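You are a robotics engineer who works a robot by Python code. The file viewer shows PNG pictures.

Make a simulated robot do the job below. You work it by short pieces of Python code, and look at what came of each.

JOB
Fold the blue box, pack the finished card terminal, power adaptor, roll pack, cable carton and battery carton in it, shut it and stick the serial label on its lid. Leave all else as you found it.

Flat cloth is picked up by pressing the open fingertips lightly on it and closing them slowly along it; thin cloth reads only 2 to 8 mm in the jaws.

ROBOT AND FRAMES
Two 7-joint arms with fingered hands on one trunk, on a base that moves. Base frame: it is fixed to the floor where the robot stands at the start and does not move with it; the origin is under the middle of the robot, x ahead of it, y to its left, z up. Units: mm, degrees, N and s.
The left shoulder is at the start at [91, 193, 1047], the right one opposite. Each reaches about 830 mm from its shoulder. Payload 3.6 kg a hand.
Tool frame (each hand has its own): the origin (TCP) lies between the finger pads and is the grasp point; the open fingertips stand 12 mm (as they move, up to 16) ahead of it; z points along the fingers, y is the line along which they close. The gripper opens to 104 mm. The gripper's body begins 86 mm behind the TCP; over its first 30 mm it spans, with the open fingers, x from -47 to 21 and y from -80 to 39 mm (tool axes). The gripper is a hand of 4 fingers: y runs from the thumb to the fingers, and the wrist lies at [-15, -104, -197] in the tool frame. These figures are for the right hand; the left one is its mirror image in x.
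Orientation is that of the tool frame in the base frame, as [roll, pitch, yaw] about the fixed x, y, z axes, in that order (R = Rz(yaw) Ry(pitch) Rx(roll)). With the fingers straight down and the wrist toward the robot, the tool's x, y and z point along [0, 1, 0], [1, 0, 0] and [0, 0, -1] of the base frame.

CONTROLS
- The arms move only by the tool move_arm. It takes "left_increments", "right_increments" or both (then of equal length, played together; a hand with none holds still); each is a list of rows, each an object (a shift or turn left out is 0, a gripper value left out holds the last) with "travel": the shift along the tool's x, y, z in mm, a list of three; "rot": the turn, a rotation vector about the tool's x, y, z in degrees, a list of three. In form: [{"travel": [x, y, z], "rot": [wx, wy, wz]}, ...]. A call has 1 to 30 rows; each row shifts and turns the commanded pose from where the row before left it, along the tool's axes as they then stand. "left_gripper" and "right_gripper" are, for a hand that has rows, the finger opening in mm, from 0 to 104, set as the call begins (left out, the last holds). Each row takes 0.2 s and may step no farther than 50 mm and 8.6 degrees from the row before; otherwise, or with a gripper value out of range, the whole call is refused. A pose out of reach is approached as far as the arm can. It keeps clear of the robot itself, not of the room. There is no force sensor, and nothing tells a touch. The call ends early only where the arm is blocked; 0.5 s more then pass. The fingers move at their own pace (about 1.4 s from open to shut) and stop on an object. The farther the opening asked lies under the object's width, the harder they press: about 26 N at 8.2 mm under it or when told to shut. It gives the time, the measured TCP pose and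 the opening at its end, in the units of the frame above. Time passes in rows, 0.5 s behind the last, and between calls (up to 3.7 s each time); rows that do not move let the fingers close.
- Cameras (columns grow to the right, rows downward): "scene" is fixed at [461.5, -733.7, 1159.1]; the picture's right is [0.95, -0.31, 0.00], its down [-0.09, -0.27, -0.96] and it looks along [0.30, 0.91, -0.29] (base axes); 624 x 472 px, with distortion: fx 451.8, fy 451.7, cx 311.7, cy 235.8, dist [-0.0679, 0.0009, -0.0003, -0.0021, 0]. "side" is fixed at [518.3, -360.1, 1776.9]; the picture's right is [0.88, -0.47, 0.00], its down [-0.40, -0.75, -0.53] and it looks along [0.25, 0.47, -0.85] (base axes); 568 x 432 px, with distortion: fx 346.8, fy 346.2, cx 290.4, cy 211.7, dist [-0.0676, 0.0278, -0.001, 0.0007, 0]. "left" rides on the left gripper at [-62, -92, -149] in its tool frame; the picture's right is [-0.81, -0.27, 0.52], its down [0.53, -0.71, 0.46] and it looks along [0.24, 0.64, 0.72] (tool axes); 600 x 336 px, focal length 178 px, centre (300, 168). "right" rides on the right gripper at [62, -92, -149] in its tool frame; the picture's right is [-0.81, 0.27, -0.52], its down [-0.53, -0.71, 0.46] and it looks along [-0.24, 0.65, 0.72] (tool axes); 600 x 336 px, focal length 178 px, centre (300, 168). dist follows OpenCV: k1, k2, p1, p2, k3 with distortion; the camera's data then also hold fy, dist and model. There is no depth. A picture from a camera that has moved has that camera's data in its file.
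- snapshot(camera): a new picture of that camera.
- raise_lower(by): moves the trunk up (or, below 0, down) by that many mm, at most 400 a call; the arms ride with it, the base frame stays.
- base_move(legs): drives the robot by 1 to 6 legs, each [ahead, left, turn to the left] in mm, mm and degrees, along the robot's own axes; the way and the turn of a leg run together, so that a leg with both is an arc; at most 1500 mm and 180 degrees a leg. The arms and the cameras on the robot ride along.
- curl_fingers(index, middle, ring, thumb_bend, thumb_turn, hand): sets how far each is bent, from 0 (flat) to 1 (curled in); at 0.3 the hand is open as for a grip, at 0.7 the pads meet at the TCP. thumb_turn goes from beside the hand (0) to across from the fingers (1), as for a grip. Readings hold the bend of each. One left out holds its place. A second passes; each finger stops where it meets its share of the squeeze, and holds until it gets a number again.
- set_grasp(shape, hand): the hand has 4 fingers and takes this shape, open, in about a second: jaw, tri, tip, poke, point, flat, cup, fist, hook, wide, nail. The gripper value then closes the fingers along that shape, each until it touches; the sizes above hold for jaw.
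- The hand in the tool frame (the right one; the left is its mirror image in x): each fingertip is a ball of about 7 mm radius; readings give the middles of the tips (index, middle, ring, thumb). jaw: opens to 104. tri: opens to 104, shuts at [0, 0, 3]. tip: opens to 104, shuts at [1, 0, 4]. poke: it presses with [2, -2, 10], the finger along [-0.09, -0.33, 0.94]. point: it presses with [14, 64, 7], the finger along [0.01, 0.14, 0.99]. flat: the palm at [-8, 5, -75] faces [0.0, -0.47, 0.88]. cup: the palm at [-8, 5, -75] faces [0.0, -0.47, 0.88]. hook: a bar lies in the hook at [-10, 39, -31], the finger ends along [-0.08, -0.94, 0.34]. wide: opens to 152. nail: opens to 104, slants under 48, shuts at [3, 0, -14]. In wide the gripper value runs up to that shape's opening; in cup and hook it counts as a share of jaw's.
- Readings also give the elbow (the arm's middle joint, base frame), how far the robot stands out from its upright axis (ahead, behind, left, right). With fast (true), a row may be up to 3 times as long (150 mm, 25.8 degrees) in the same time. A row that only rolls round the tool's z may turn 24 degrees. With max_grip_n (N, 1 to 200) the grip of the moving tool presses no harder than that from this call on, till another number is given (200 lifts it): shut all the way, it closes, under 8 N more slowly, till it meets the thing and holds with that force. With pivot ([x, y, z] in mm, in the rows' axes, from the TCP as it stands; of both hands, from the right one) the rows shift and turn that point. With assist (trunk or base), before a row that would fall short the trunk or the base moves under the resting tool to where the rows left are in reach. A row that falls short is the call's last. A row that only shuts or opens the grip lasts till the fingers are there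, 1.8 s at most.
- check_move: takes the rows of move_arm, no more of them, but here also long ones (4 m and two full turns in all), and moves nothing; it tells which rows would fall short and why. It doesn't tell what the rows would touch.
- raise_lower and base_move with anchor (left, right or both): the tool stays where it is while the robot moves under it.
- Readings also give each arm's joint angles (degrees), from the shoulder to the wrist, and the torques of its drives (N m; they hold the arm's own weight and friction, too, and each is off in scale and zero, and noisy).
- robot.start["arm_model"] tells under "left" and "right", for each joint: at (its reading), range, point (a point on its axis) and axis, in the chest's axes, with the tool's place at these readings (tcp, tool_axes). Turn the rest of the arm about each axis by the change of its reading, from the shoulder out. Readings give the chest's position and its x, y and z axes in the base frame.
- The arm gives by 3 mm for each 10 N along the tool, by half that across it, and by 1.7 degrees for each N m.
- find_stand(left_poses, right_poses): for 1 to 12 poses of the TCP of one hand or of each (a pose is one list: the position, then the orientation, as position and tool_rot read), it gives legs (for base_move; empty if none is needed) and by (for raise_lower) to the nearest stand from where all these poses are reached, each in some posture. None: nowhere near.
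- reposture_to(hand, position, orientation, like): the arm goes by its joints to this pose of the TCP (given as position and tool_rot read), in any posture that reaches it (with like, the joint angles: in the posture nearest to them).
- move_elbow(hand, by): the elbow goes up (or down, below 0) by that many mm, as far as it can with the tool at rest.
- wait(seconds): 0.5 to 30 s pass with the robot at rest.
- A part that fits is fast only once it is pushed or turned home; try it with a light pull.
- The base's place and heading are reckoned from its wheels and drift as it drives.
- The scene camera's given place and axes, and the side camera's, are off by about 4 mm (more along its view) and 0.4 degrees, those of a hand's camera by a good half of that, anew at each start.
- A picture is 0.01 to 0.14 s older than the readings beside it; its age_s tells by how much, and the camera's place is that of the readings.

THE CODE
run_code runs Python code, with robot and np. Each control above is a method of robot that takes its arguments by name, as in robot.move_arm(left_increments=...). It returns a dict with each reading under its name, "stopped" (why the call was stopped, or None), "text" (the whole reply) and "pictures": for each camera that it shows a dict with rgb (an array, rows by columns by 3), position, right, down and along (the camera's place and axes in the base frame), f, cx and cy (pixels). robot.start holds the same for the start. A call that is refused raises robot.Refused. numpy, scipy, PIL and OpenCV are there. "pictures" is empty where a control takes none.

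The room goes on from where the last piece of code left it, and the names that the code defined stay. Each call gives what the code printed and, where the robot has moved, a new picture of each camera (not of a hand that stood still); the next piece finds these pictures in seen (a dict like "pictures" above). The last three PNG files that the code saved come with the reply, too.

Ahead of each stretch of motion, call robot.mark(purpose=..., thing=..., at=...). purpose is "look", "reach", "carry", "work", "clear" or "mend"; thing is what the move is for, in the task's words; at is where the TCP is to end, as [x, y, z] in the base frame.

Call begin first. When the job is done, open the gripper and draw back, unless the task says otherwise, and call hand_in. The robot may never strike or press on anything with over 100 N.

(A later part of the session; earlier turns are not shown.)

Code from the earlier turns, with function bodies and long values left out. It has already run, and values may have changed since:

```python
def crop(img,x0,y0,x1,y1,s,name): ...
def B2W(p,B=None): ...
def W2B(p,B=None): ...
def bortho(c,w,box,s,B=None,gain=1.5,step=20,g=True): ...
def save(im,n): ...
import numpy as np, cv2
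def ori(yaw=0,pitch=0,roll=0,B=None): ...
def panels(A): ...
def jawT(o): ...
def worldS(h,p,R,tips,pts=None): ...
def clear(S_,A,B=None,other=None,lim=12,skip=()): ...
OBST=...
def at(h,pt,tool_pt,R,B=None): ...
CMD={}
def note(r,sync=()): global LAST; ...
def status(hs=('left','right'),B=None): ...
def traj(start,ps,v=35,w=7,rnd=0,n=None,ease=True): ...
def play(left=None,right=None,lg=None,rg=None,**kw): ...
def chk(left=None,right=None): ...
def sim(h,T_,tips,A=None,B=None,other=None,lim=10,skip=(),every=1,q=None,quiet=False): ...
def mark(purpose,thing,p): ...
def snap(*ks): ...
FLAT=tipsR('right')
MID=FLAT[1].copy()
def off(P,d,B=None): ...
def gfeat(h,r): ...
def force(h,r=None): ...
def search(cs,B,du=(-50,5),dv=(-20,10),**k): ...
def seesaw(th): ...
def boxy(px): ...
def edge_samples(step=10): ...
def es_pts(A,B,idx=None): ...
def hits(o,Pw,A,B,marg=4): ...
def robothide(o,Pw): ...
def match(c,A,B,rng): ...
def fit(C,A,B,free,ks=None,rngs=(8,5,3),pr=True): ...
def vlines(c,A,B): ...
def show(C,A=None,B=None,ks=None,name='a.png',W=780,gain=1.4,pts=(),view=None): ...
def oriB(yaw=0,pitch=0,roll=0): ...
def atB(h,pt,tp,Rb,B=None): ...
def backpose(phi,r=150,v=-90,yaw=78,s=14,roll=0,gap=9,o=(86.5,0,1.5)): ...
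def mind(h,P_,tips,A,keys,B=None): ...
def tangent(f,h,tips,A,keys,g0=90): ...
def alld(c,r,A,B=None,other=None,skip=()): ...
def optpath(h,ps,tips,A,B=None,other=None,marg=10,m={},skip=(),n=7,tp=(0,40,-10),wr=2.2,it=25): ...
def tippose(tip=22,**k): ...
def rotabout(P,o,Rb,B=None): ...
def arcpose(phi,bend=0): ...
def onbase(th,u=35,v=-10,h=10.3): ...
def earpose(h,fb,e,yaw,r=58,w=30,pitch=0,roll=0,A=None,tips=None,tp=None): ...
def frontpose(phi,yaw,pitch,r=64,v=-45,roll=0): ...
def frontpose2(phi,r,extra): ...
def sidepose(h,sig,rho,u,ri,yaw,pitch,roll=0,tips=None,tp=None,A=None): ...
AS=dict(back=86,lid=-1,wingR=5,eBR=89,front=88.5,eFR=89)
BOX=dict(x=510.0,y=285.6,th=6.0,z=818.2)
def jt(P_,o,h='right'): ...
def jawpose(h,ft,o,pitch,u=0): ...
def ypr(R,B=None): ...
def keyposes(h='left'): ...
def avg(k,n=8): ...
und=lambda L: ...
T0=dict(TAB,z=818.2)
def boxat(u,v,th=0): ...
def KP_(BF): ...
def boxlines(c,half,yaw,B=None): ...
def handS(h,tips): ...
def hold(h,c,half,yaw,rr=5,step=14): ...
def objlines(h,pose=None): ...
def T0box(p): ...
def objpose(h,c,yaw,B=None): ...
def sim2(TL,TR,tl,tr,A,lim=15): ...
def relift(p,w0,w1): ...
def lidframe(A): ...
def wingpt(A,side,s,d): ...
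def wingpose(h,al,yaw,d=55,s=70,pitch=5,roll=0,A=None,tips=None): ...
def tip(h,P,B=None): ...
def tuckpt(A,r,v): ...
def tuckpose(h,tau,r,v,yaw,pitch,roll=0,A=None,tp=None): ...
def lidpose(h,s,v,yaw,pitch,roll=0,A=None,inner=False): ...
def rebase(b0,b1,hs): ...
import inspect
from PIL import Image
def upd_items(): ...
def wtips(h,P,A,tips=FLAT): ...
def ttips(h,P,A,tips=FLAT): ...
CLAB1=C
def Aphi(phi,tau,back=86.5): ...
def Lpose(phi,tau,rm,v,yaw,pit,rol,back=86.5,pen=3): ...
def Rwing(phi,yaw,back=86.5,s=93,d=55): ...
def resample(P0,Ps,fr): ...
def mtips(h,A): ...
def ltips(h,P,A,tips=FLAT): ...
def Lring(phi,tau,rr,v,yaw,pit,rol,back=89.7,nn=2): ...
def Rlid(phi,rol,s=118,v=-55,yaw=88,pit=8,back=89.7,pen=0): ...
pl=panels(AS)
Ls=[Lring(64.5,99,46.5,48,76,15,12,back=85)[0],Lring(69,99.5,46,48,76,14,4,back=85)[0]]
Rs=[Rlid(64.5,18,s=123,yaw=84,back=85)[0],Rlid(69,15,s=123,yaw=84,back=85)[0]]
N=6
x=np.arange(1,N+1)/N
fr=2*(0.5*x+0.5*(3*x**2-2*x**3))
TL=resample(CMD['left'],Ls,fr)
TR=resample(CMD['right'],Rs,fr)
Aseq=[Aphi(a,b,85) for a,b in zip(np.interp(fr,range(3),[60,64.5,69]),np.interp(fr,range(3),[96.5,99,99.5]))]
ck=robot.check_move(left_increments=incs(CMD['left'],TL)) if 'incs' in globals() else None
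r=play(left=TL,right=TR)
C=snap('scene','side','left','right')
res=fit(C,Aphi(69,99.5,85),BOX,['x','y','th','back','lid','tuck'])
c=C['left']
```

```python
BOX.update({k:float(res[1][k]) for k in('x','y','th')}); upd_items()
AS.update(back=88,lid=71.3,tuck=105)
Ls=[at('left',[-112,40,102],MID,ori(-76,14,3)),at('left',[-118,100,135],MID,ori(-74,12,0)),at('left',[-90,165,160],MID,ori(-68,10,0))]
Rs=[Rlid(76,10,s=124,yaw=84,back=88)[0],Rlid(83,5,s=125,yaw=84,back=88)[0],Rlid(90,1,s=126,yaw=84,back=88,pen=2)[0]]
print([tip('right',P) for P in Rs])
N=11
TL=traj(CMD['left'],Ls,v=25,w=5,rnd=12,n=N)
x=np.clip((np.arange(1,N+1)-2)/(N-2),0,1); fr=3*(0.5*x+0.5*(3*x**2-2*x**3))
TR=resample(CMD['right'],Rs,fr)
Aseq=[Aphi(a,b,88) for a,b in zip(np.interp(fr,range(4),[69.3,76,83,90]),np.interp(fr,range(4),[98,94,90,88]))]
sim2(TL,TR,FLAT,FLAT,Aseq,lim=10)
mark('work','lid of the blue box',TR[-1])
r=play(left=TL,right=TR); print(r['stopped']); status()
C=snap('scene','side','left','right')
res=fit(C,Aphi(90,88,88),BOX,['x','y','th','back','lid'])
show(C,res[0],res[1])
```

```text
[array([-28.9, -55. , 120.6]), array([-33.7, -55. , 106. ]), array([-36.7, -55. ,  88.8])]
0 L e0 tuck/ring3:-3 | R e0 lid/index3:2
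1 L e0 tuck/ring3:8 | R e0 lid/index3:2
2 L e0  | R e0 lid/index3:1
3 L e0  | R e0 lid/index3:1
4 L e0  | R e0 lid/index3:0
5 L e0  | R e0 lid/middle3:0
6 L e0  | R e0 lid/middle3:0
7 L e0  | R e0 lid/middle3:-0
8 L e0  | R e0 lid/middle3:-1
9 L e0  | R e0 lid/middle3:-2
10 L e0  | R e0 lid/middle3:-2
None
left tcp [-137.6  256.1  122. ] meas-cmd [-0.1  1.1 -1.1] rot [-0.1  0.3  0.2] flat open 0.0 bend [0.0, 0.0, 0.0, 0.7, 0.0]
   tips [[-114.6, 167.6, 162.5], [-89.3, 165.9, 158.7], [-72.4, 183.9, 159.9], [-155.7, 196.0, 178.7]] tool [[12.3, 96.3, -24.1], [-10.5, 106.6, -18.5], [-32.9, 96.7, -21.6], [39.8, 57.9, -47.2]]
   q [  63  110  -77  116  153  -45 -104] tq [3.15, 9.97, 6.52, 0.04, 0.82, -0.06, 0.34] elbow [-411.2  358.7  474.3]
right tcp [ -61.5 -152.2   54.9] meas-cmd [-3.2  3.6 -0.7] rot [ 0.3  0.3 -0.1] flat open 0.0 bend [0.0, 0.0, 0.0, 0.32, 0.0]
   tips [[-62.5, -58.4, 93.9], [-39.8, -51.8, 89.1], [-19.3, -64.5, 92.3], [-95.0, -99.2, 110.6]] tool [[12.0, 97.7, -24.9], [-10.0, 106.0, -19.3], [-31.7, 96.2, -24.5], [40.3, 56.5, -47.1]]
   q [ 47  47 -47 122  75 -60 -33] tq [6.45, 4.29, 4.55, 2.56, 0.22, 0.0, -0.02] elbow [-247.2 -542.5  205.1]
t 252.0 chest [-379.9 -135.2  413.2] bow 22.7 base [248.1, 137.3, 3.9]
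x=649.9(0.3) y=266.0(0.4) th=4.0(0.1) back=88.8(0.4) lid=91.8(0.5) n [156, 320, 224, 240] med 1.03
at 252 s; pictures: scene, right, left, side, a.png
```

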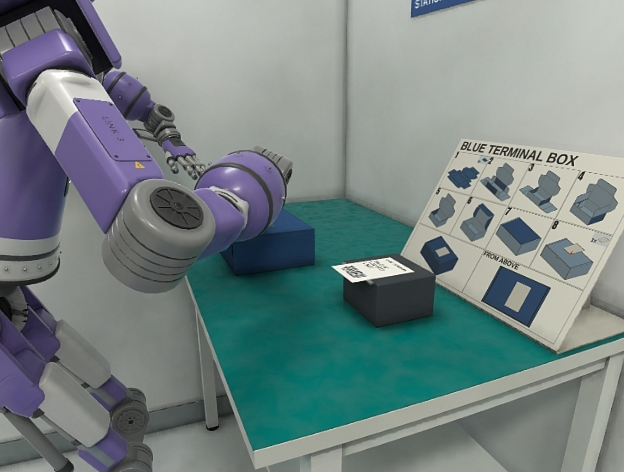

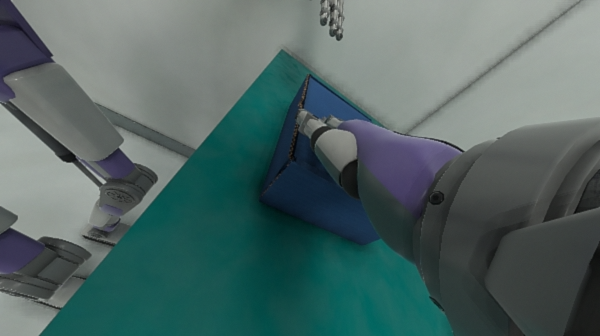

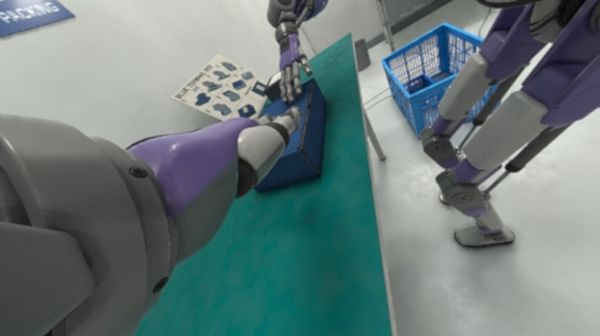

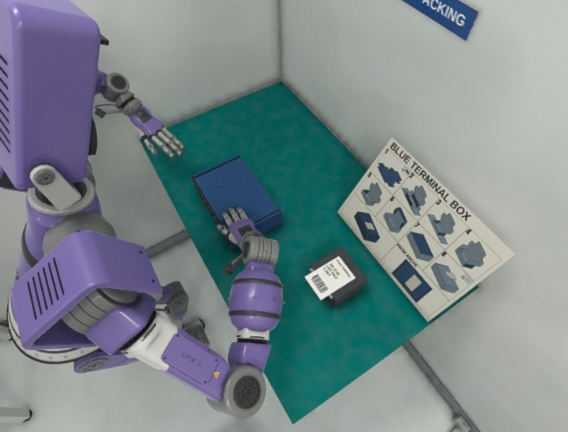

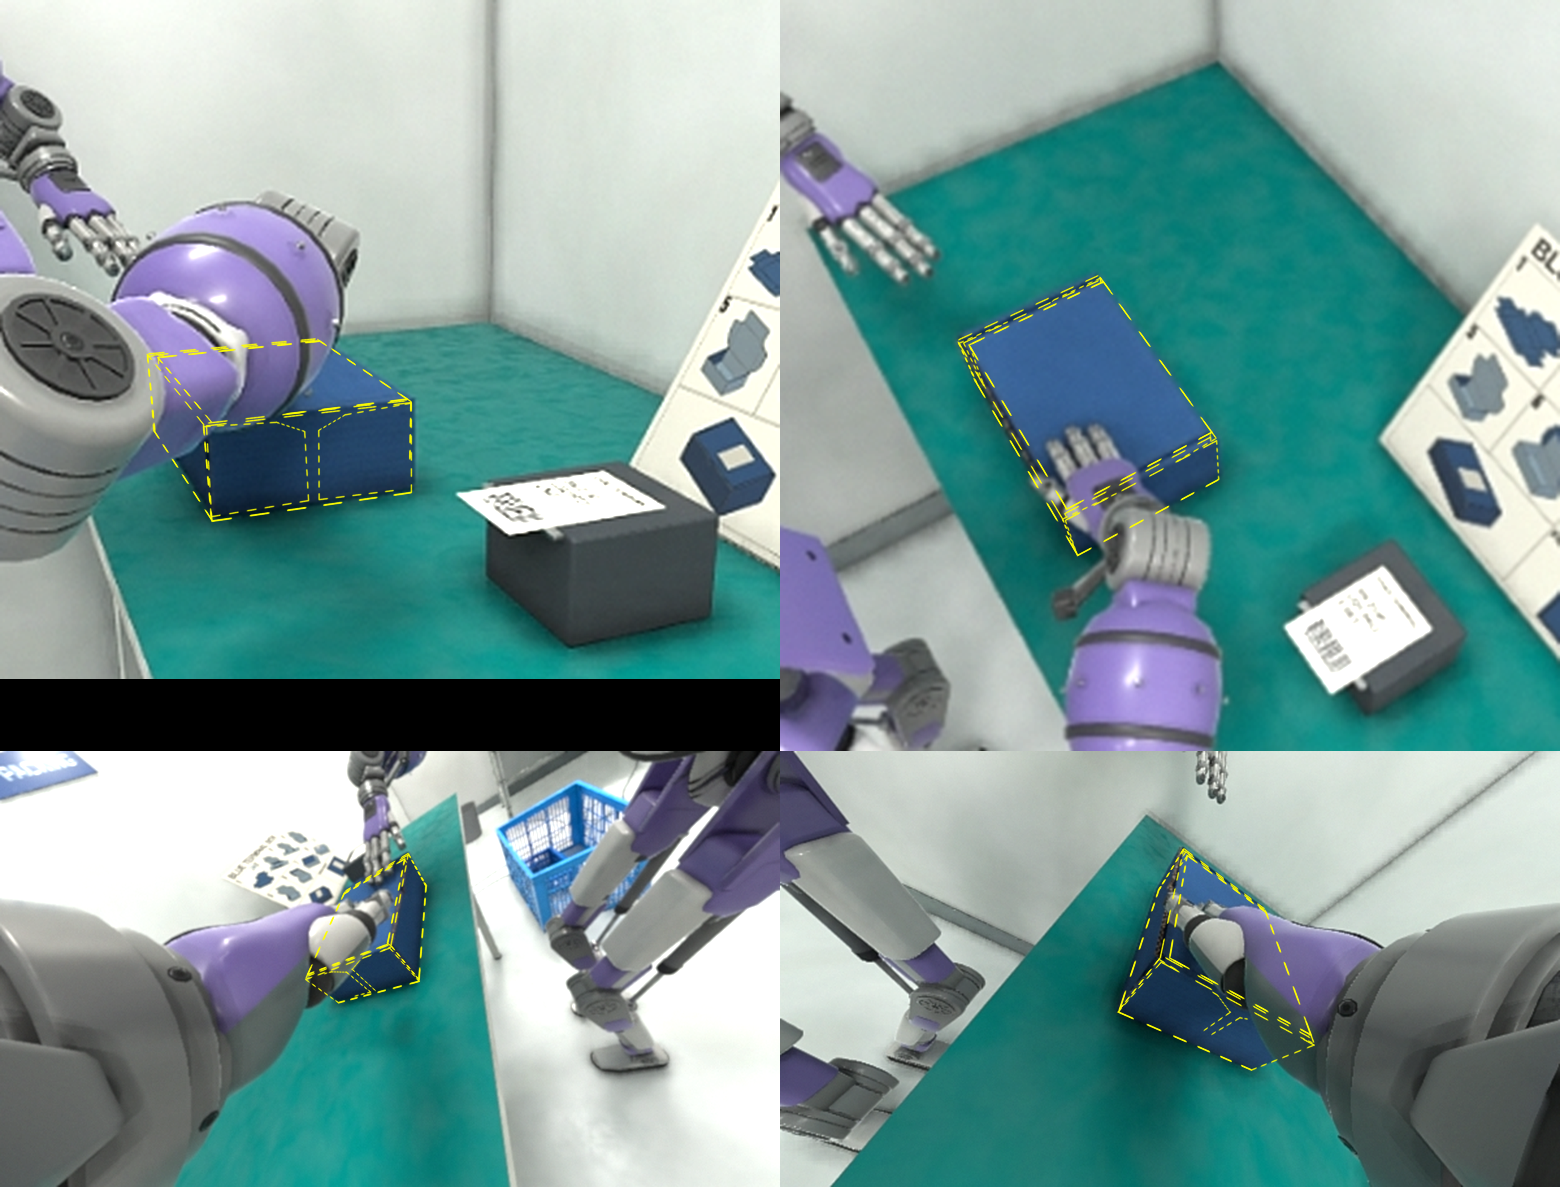

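```python
BOX.update({k:float(res[1][k]) for k in('x','y','th')}); upd_items()
AS.update(back=88.8,lid=91.6,tuck=86)
CSH=C
c=C['right']; crop(c['rgb'],250,65,390,250,6,'/tmp/c3.png')
c=C['side']; crop(c['rgb'],180,145,380,320,6,'/tmp/c2.png')
c=avg('scene'); crop(c['rgb'] if isinstance(c,dict) else c,320,135,624,360,4,'/tmp/c1.png')
```

```text
at 252 s; pictures: c3.png, c2.png, c1.png
```

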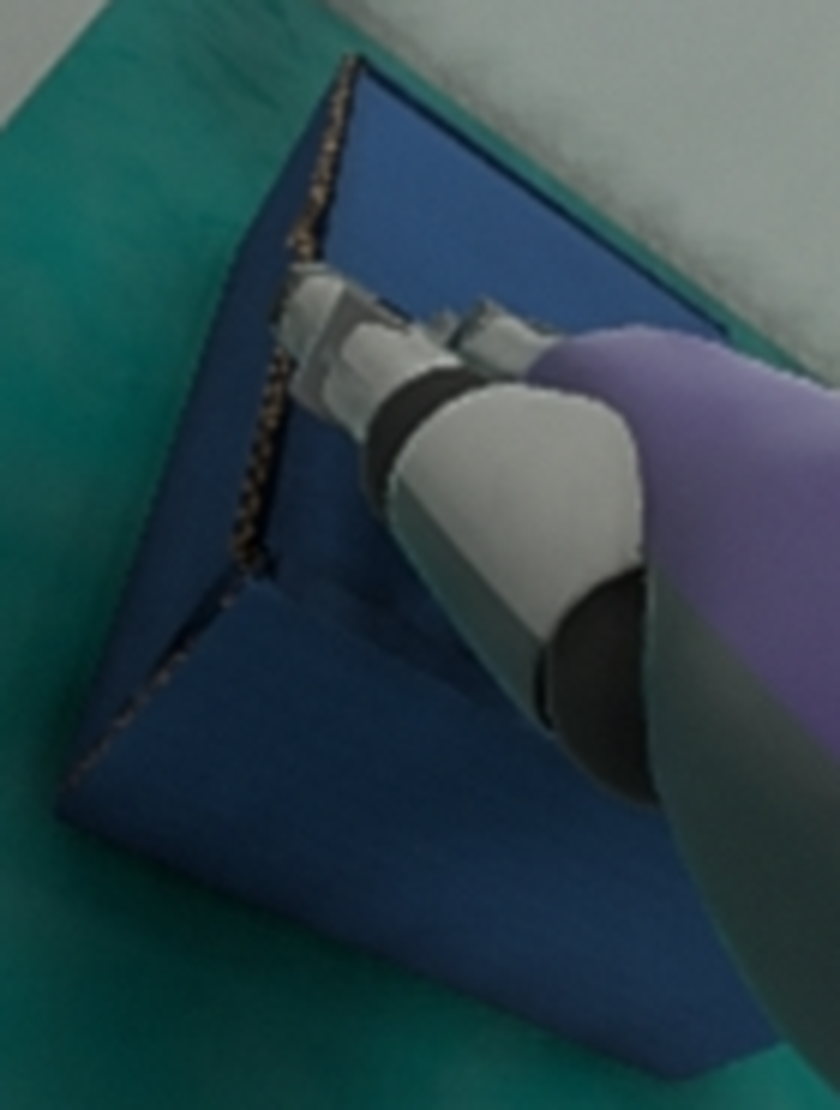

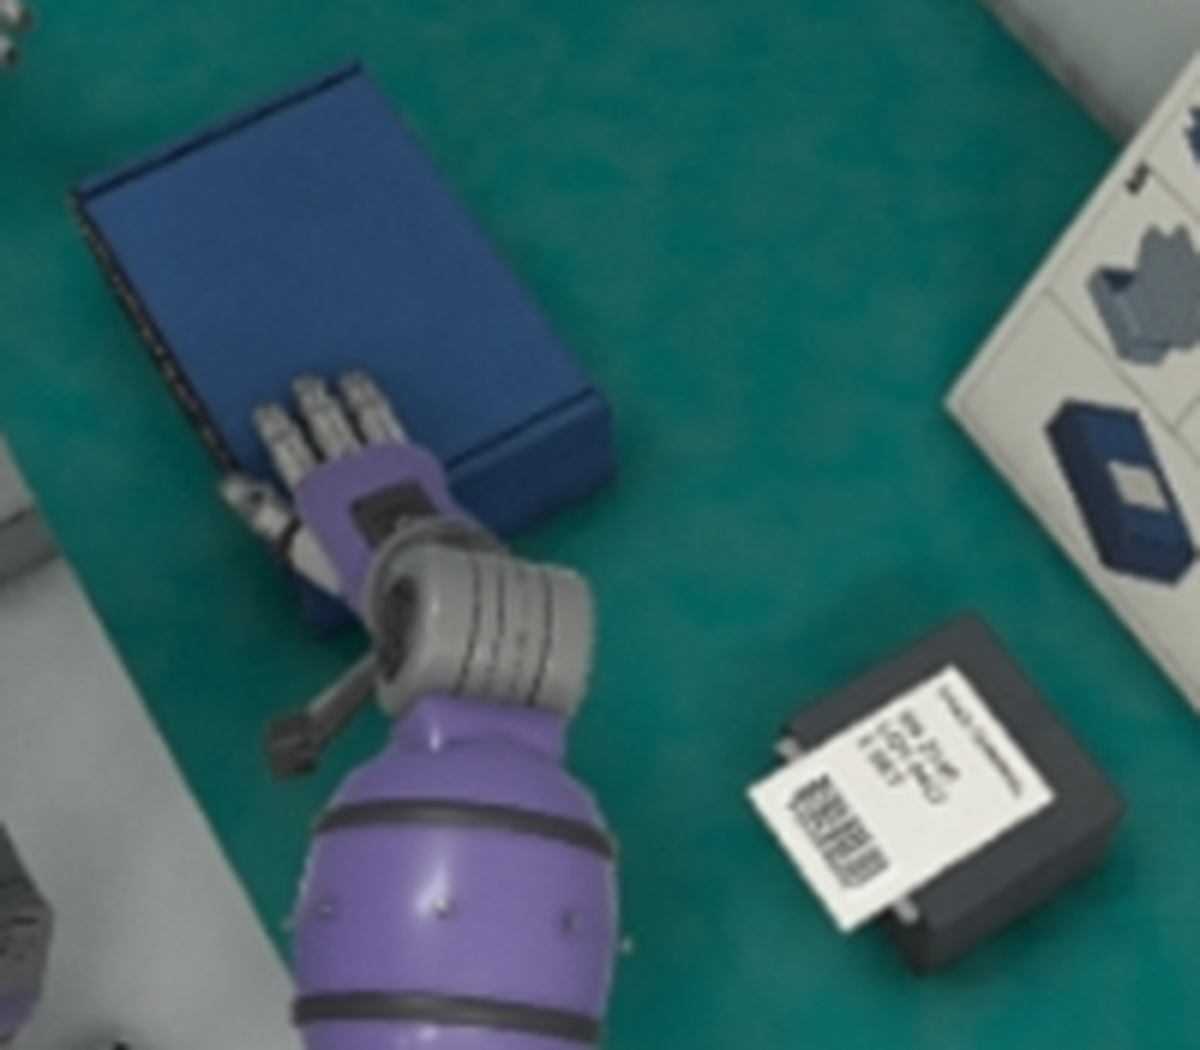

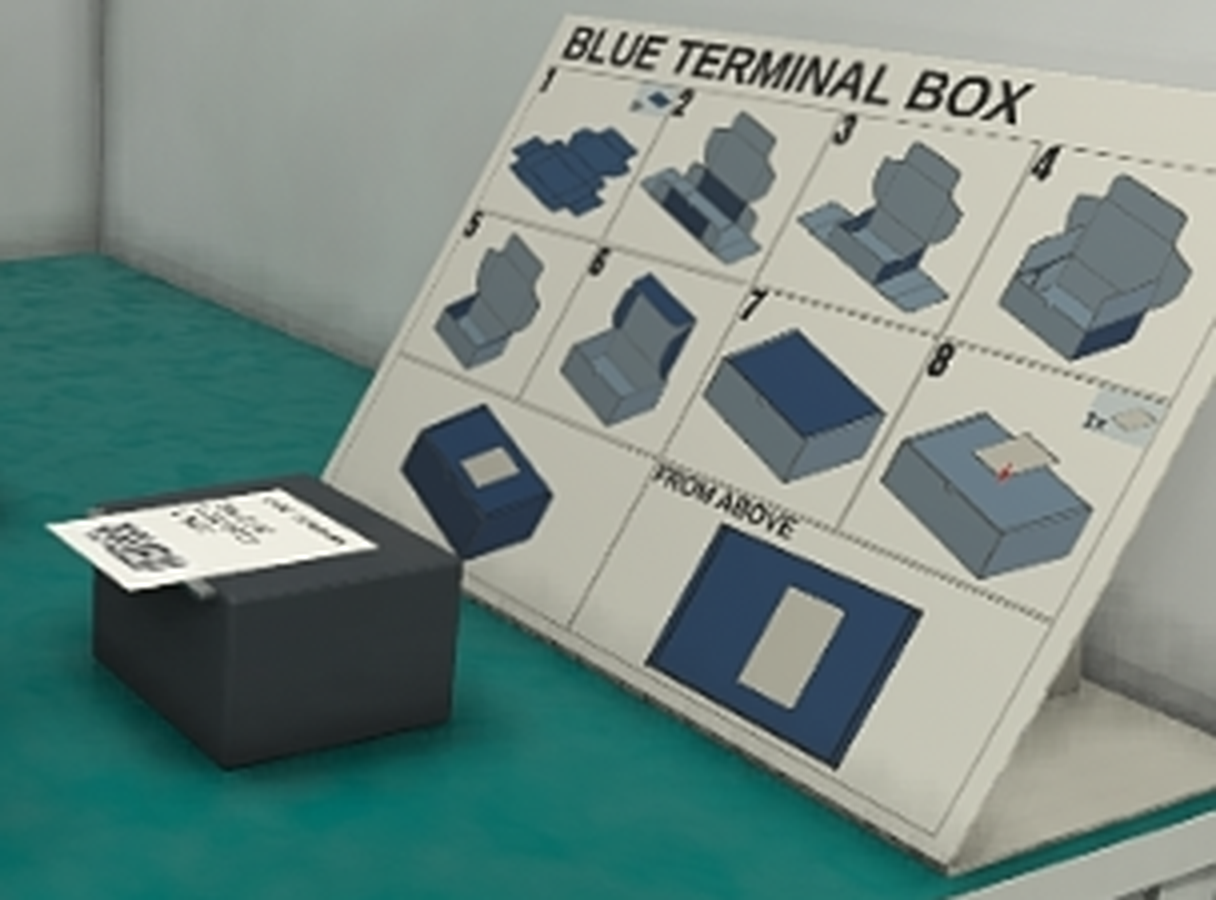

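```python
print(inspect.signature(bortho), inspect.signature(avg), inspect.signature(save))
cs=avg('scene'); cd=avg('side')
ims=[bortho(c,78,(0,190,-490,-330),4,T0,1.0,20) for c in (cs,cd,CLAB1['right'])]
ims=[np.array(i) for i in ims]
Image.fromarray(np.hstack(ims)).save('/tmp/lab.png')
crop(cs['rgb'],325,245,445,335,9,'/tmp/c1.png')
crop(CLAB1['right']['rgb'],110,245,330,336,6,'/tmp/c2.png')
```

```text
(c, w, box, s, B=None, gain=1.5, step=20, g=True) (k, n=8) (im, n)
at 252 s; pictures: lab.png, c1.png, c2.png
```

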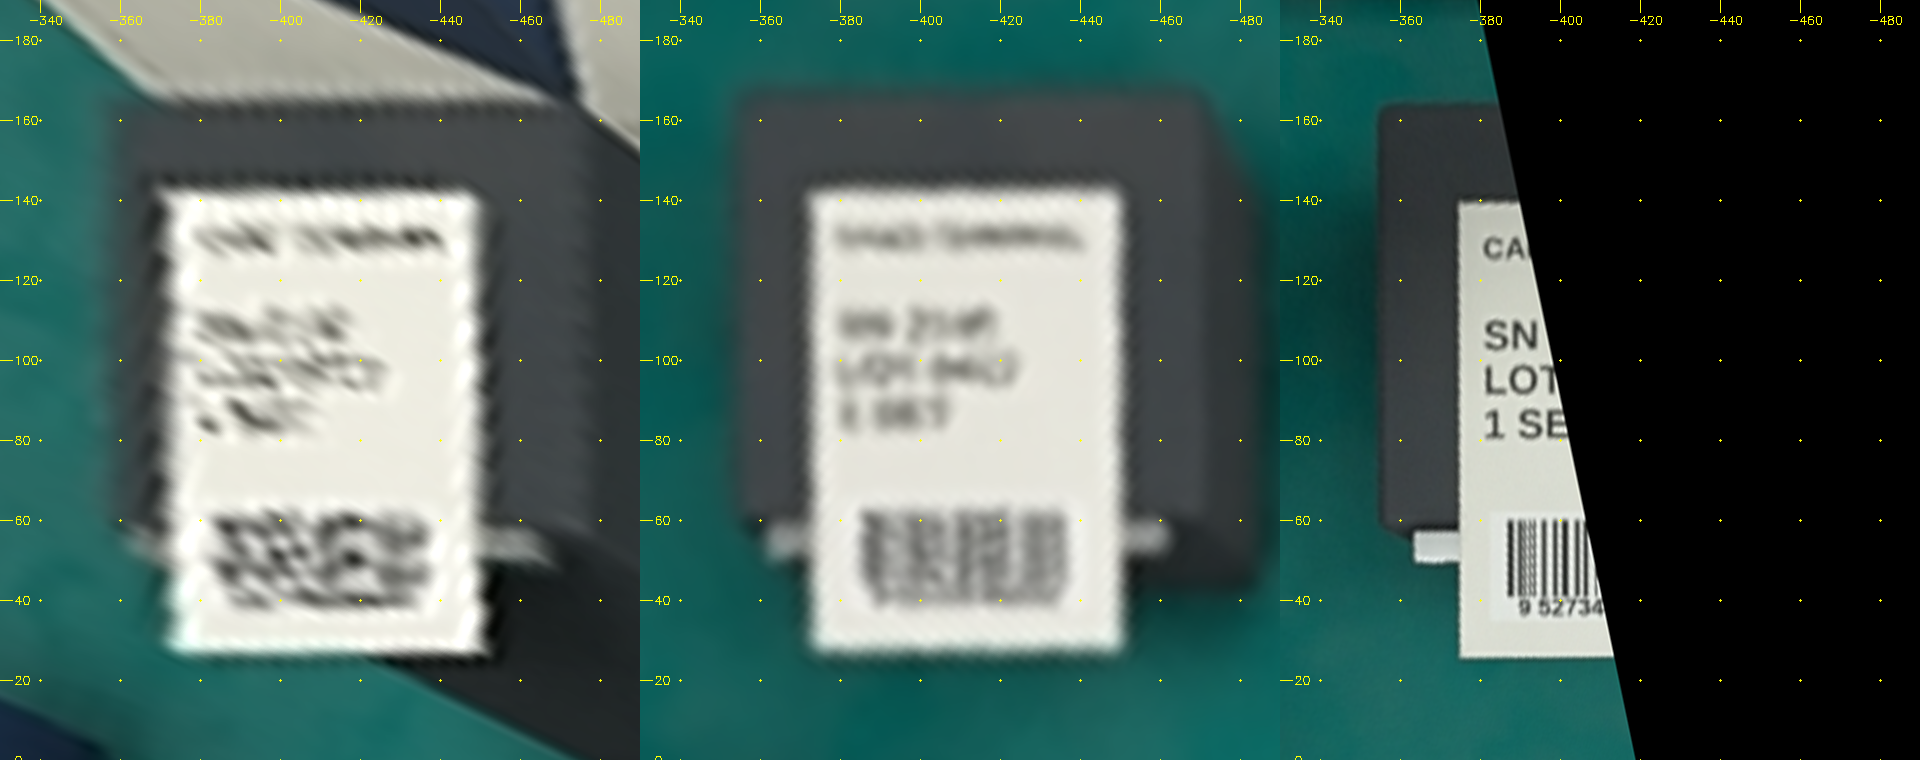

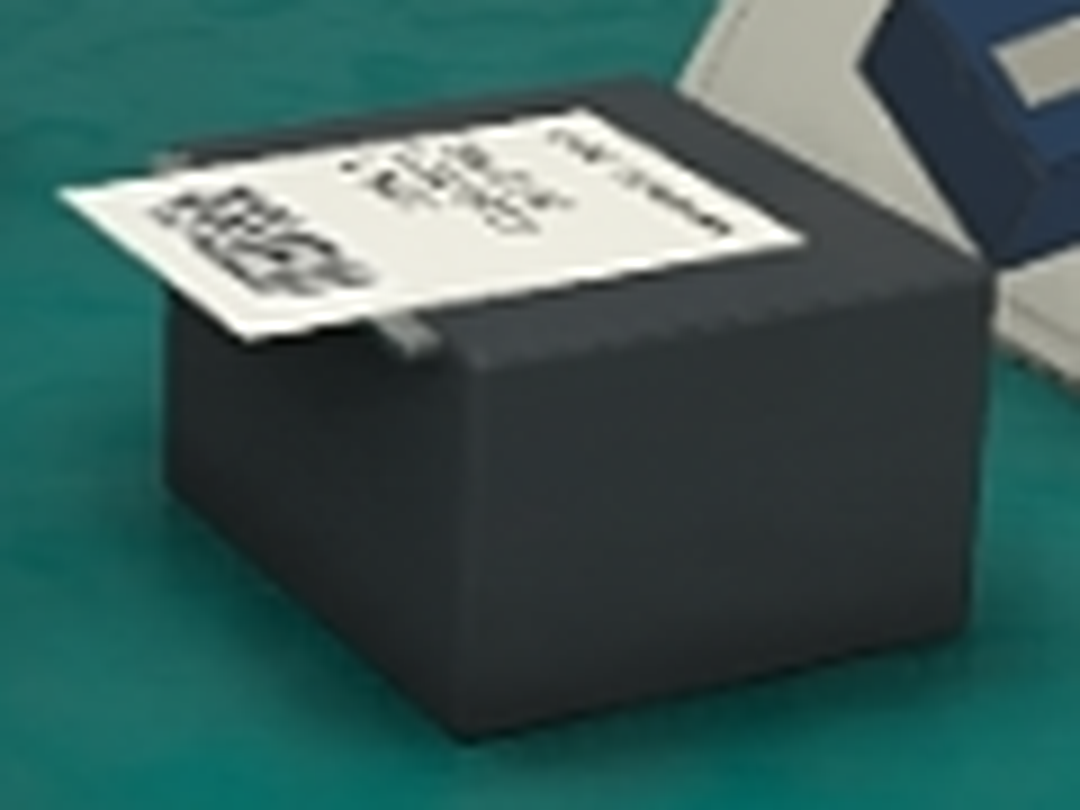

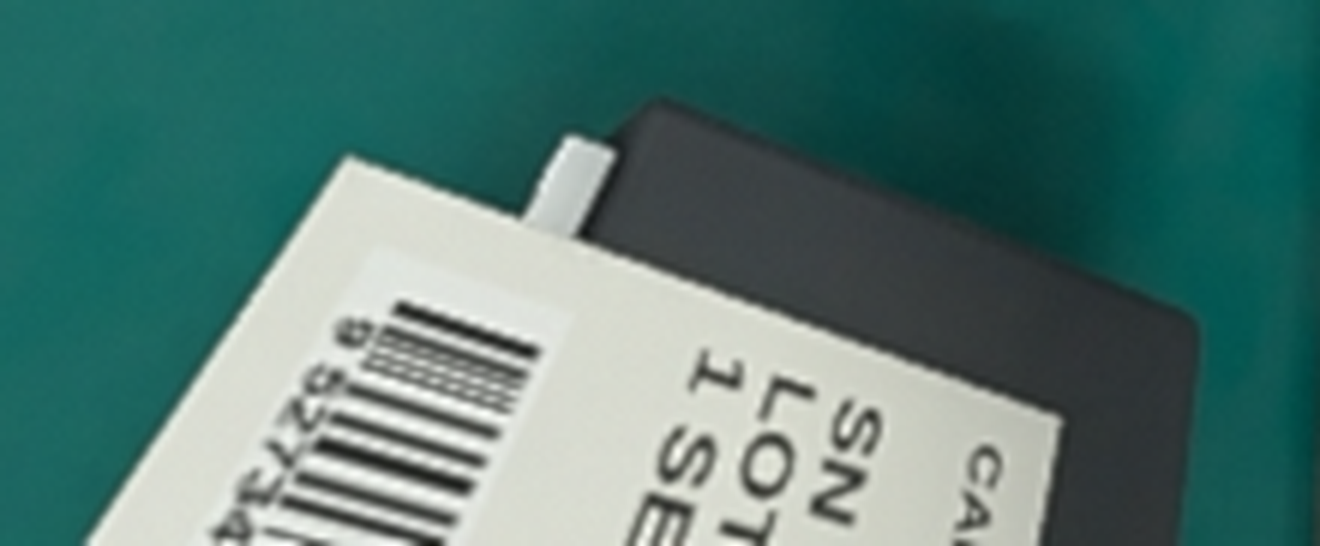

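```python
OBST['printer']=((111,-412,37.1),(54,57,38.8),0); OBST['label']=((82.6,-412.7,76.2),(57,38,0.5),0); OBST['bar']=((53.3,-412.7,74.3),(4,49.5,1.5),0)
def GL(u,v,w,al,B,yaw=0,roll=0): return (B2W([u,v,w],B),ori(yaw,90-al,roll,B))
MID1=at('right',[-45,-135,165],MID,ori(68,26,0)); print(W2B(MID1[0]).round())
T1=traj(CMD['right'],[at('right',[-39,-66,118],MID,ori(82,11,0)),MID1],v=28,w=7,rnd=15)
PG=GL(-15,-412,83,27,T0); G=GL(37,-412,80,27,T0)
T2=traj(MID1,[GL(-70,-350,100,38,T0,yaw=22),PG],v=35,w=7.5,rnd=30); T3=traj(PG,[G],v=15)
LF=GL(30,-412,150,27,T0); PL0=GL(-42,-21,150,25,BOX); PL=GL(-47,-21,103,22,BOX)
T4=traj(G,[LF,PL0,PL],v=45,w=7,rnd=30)
print(len(T1),len(T2),len(T3),len(T4))
sim('right',T1,FLAT,AS,lim=15,every=2)
sim('right',T2+T3,jawT(40),AS,lim=25,q=[47,47,-47,122,75,-60,-33])
sim('right',T4,jawT(0),AS,lim=25,every=2,q=[20,20,-20,110,0,0,0])
chk(None,[T1[-1]]+T2[1::2]+[PG,G]+T4[::2]+[PL])
```

```text
[ -87. -212.  102.]
5 12 5 12
0 e0 [ 29  25 -16 124  65 -88 -43] lid/middle3:14
2 e0 [ 15  29  -3 131  73 -78 -45] 
4 e0 [  5  28   7 134  80 -71 -49] 
0 e0 [  2  28   9 134  81 -68 -51] 
1 e0 [ -4  27  13 135  82 -61 -54] 
2 e0 [ -9  26  15 135  85 -54 -58] 
3 e0 [-13  25  17 134  88 -47 -62] 
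4 e0 [-17  24  17 134  93 -39 -68] 
5 e0 [-21  24  17 132 101 -30 -76] 
6 e0 [-23  24  15 131 113 -23 -89] 
7 e0 [ -23   22   14  129  130  -18 -106] 
8 e0 [ -22   20   13  126  147  -16 -125] 
9 e0 [ -18   16   12  122  161  -16 -142] 
10 e0 [ -14    9   14  118  161  -18 -146] 
11 e0 [ -12    6   15  117  161  -19 -147] 
12 e0 [ -11    7   14  116  161  -18 -147] label/middle3:25
13 e0 [  -9    7   14  115  161  -17 -147] label/middle3:19
14 e0 [  -6    8   13  113  161  -16 -147] label/middle3:17 table/wrist:22 bar/middle3:22
15 e0 [  -4    9   12  112  161  -15 -147] label/thumb3:16 bar/middle3:18 table/wrist:19 printer/middle3:19
16 e0 [  -3    9   12  111  161  -15 -148] label/thumb3:16 bar/middle3:17 printer/middle3:18 table/wrist:18
0 e0 [ -5  17   7 116  23  11  -5] label/thumb3:4 bar/thumb3:14 printer/thumb3:20
2 e0 [ -8   8   7 129  24   1 -13] 
4 e0 [-11  -3  -5 132  28   3 -33] 
6 e0 [  3  21 -42 129  86  45 -93] 
8 e0 [ 15  15 -62 121  84  61 -99] 
10 e0 [ 17   7 -68 105  74  67 -91] front/thumb2:11 lid/thumb2:12 tuck/thumb2:12
11 e0 [ 17   7 -68 101  72  68 -87] front/thumb2:-4 lid/thumb2:-3 tuck/thumb2:-3 cable/thumb2:16
right check: every row is in reach
right fingertips at the last pose, as now bent (base frame): [[614.0, 257.0, 1019.0], [625.0, 236.0, 1025.0], [618.0, 213.0, 1019.0], [577.0, 282.0, 991.0]]
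at 252 s; pictures: scene, side
```

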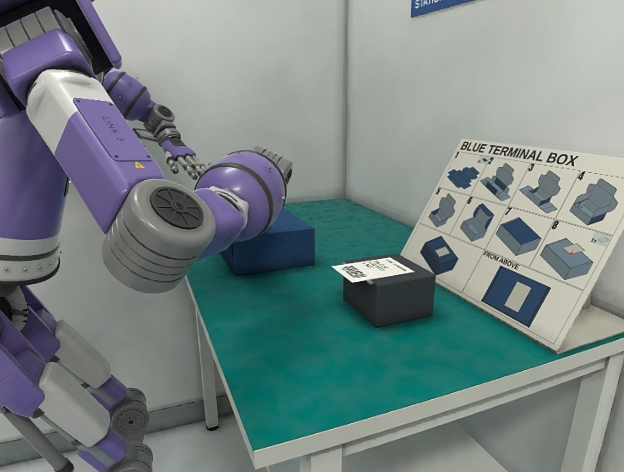

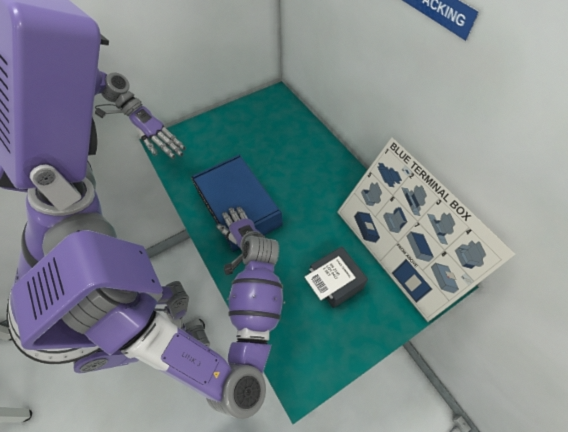

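```python
MID1=at('right',[-40,-150,170],MID,ori(66,28,0))
T1=traj(CMD['right'],[at('right',[-39,-66,118],MID,ori(82,11,0)),MID1],v=26,w=6,rnd=15); print(len(T1))
print(clear(worldS('right',*MID1,jawT(104)),AS,None,None,40))
mark('clear','lid of the blue box',T1[-1])
r=play(right=T1); print(r['stopped'])
mark('reach','serial label',G)
r=note(robot.set_grasp(shape='jaw',hand='right'))
status()
C=snap('scene','side','left','right')
res=fit(C,AS,BOX,['x','y','th','back','lid'])
show(C,res[0],res[1])
```

```text
6

None
left tcp [-137.3  256.3  122. ] meas-cmd [-0.3  1.1 -1.1] rot [-0.1  0.3  0.2] flat open 0.0 bend [0.0, 0.0, 0.0, 0.7, 0.0]
   tips [[-114.4, 167.8, 162.5], [-89.1, 166.1, 158.7], [-72.2, 184.1, 159.9], [-155.5, 196.2, 178.7]] tool [[12.3, 96.3, -24.1], [-10.5, 106.6, -18.5], [-32.9, 96.7, -21.6], [39.8, 57.9, -47.2]]
   q [  63  110  -77  116  153  -45 -104] tq [3.31, 9.18, 6.6, -0.12, 0.82, -0.12, 0.3] elbow [-411.3  359.5  472.5]
right tcp [ -86.3 -220.9  102.3] meas-cmd [-2.4  2.5 -1.3] rot [0.1 0.4 0.3] jaw open 97.8 bend [0.3, 0.29, 0.27, 0.32, 0.89]
   tips [[-70.1, -168.9, 129.4], [-54.1, -174.8, 127.4], [-37.8, -181.3, 132.8], [-113.0, -258.5, 74.0]] tool [[6.2, 60.5, 1.4], [-10.8, 60.5, 3.6], [-28.3, 63.6, -1.1], [9.2, -53.2, 3.9]]
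   q [ 13  74 -25 133 104 -20 -55] tq [4.14, 8.11, 5.53, 2.14, 0.07, 0.36, 0.03] elbow [-353.7 -627.5  308.9]
t 254.7 chest [-380.  -135.2  413.2] bow 22.7 base [248.1, 137.3, 3.9]
x=650.9(0.3) y=266.4(0.4) th=3.9(0.1) back=89.1(0.4) lid=92.0(0.5) n [209, 383, 235, 288] med 0.68
at 255 s; pictures: scene, right, side, a.png
```

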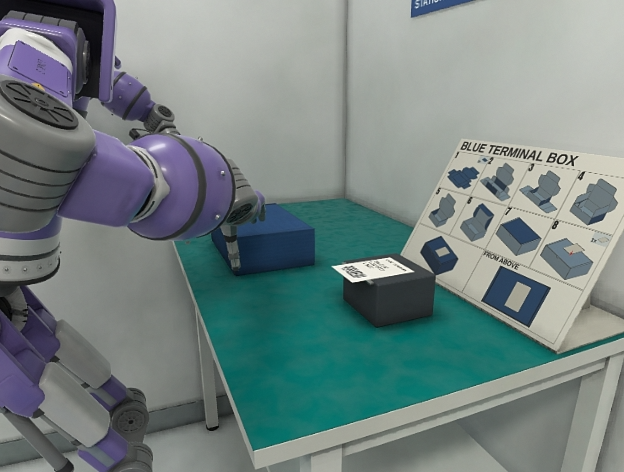

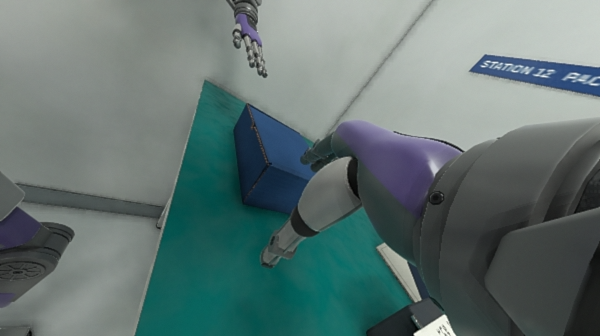

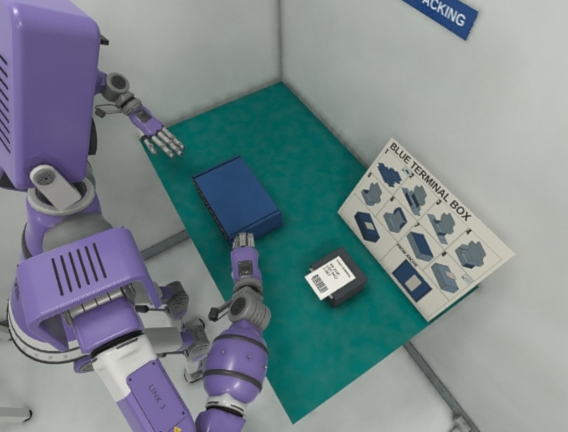

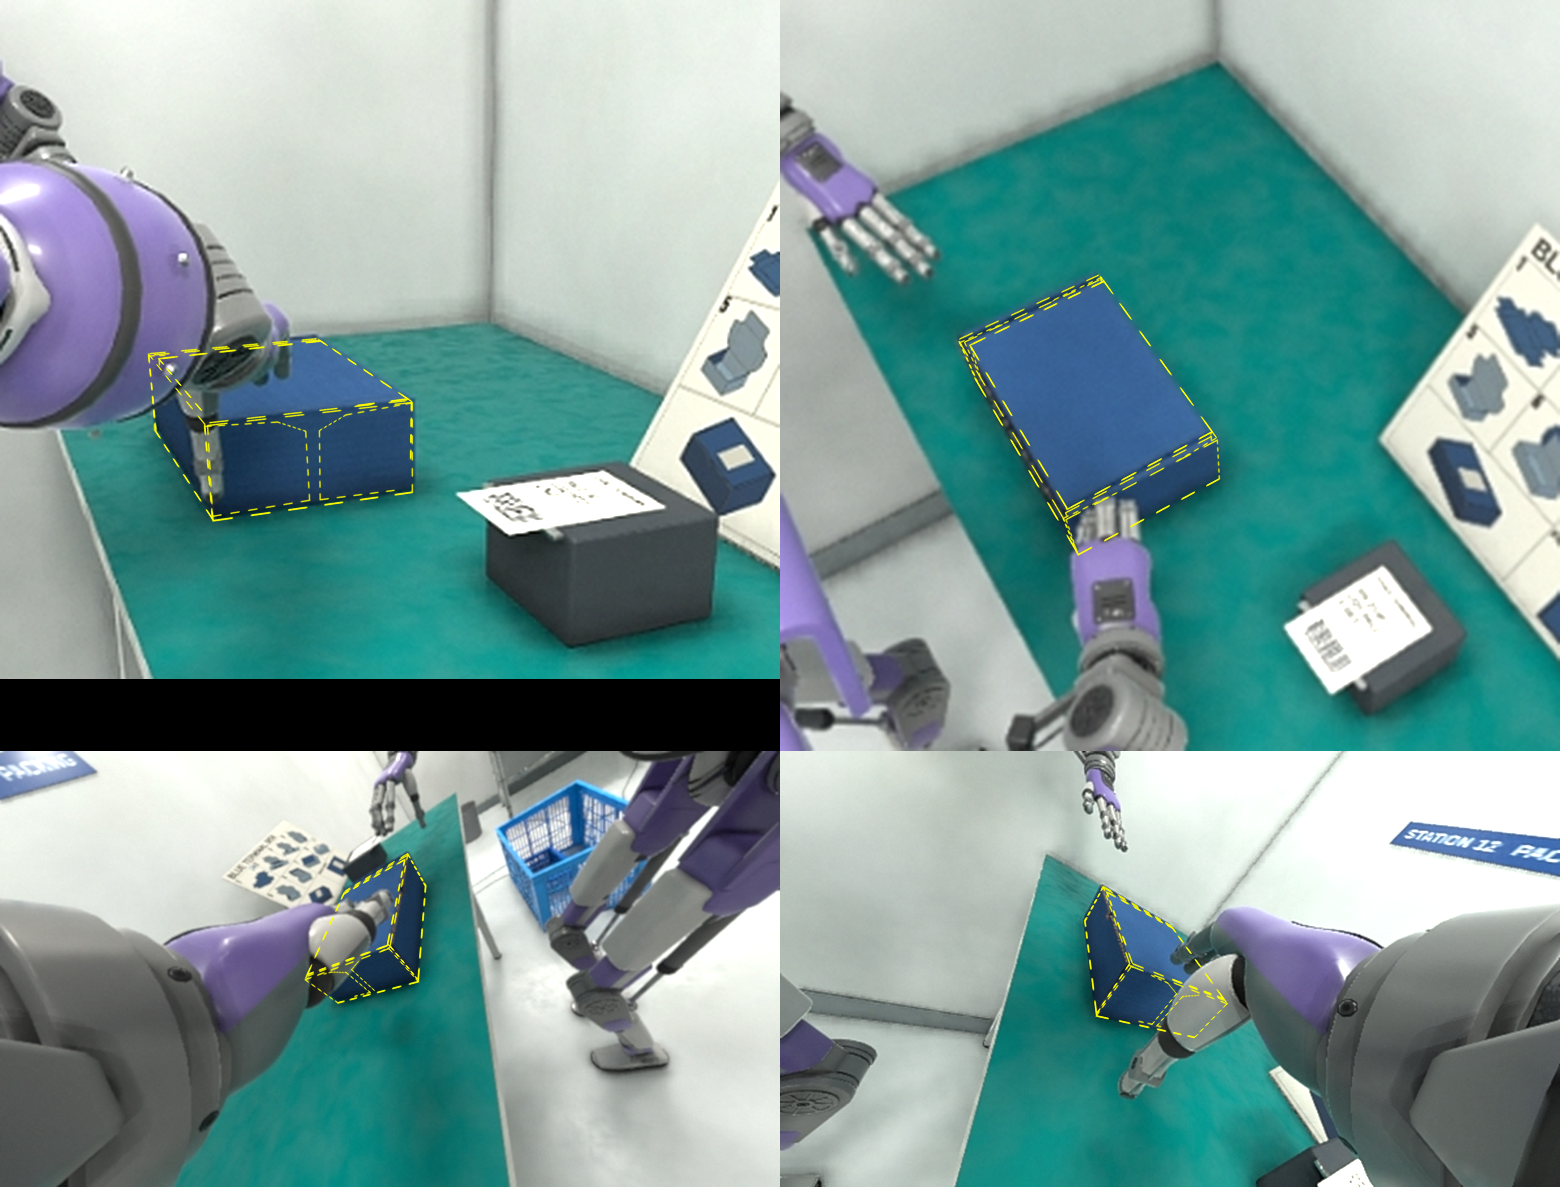

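```python
BOX.update({k:float(res[1][k]) for k in('x','y','th')}); upd_items()
AS.update(back=89,lid=91.8)
PG=GL(12,-413,81,28,T0)
T2=traj(CMD['right'],[GL(-42,-345,95,43,T0,yaw=30),GL(-12,-408,83,29,T0,yaw=3),PG],v=30,w=7,rnd=25); print(len(T2))
sim('right',T2,jawT(60),AS,lim=25,quiet=True)
for P in T2[::2]: print(W2B(P[0],T0).round(),'wrist',W2B(P[0]+P[1]@[-15,-104,-197],T0).round())
mark('reach','serial label',G)
r=play(right=T2,rg=36); print(r['stopped']); status(B=T0)
C=snap('scene','side','right')
crop(C['scene']['rgb'],255,215,445,335,6,'/tmp/c1.png')
crop(C['right']['rgb'],150,60,450,290,4,'/tmp/c2.png')
```

```text
12
[ -88. -265.  103.] wrist [-161. -439.  223.]
[ -71. -295.  100.] wrist [-188. -458.  198.]
[ -53. -325.   97.] wrist [-210. -466.  171.]
[ -37. -355.   93.] wrist [-227. -462.  143.]
[ -24. -384.   88.] wrist [-235. -449.  113.]
[   2. -411.   82.] wrist [-221. -431.   84.]
None
left tcp [-144.4  221.9  121.9] meas-cmd [-0.4  1.1 -1.2] rot [-0.1  0.3  0.2] flat open 0.0 bend [0.0, 0.0, 0.0, 0.7, 0.0]
   tips [[-121.7, 133.3, 162.4], [-96.4, 131.5, 158.6], [-80.5, 150.6, 160.4], [-162.7, 161.8, 178.6]] tool [[12.3, 96.3, -24.1], [-10.5, 106.6, -18.5], [-32.3, 95.4, -22.4], [39.8, 57.9, -47.2]]
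   q [  63  110  -77  116  153  -45 -104] tq [3.32, 9.47, 6.2, -0.07, 0.88, -0.17, 0.28] elbow [-411.3  359.5  472.5]
right tcp [  10.6 -409.    78.3] meas-cmd [-1.4  4.  -2.7] rot [0.2 0.1 0.2] jaw open 36.5 bend [0.57, 0.56, 0.56, 0.56, 1.0]
   tips [[25.6, -402.8, 98.4], [26.3, -420.0, 98.5], [23.1, -437.6, 101.5], [1.7, -408.9, 53.6]] tool [[6.2, 24.8, 3.8], [-11.0, 25.2, 4.3], [-28.6, 26.4, 0.0], [0.0, -26.0, 3.8]]
   q [  -5   -2   20  114  127  -22 -118] tq [-0.13, 1.98, 0.46, 5.37, 0.16, -0.57, 0.06] elbow [-481.7 -326.4  114.3]
t 257.8 chest [-380.2 -135.2  413.5] bow 22.6 base [248.1, 137.3, 3.9]
at 258 s; pictures: scene, right, side, c1.png, c2.png
```

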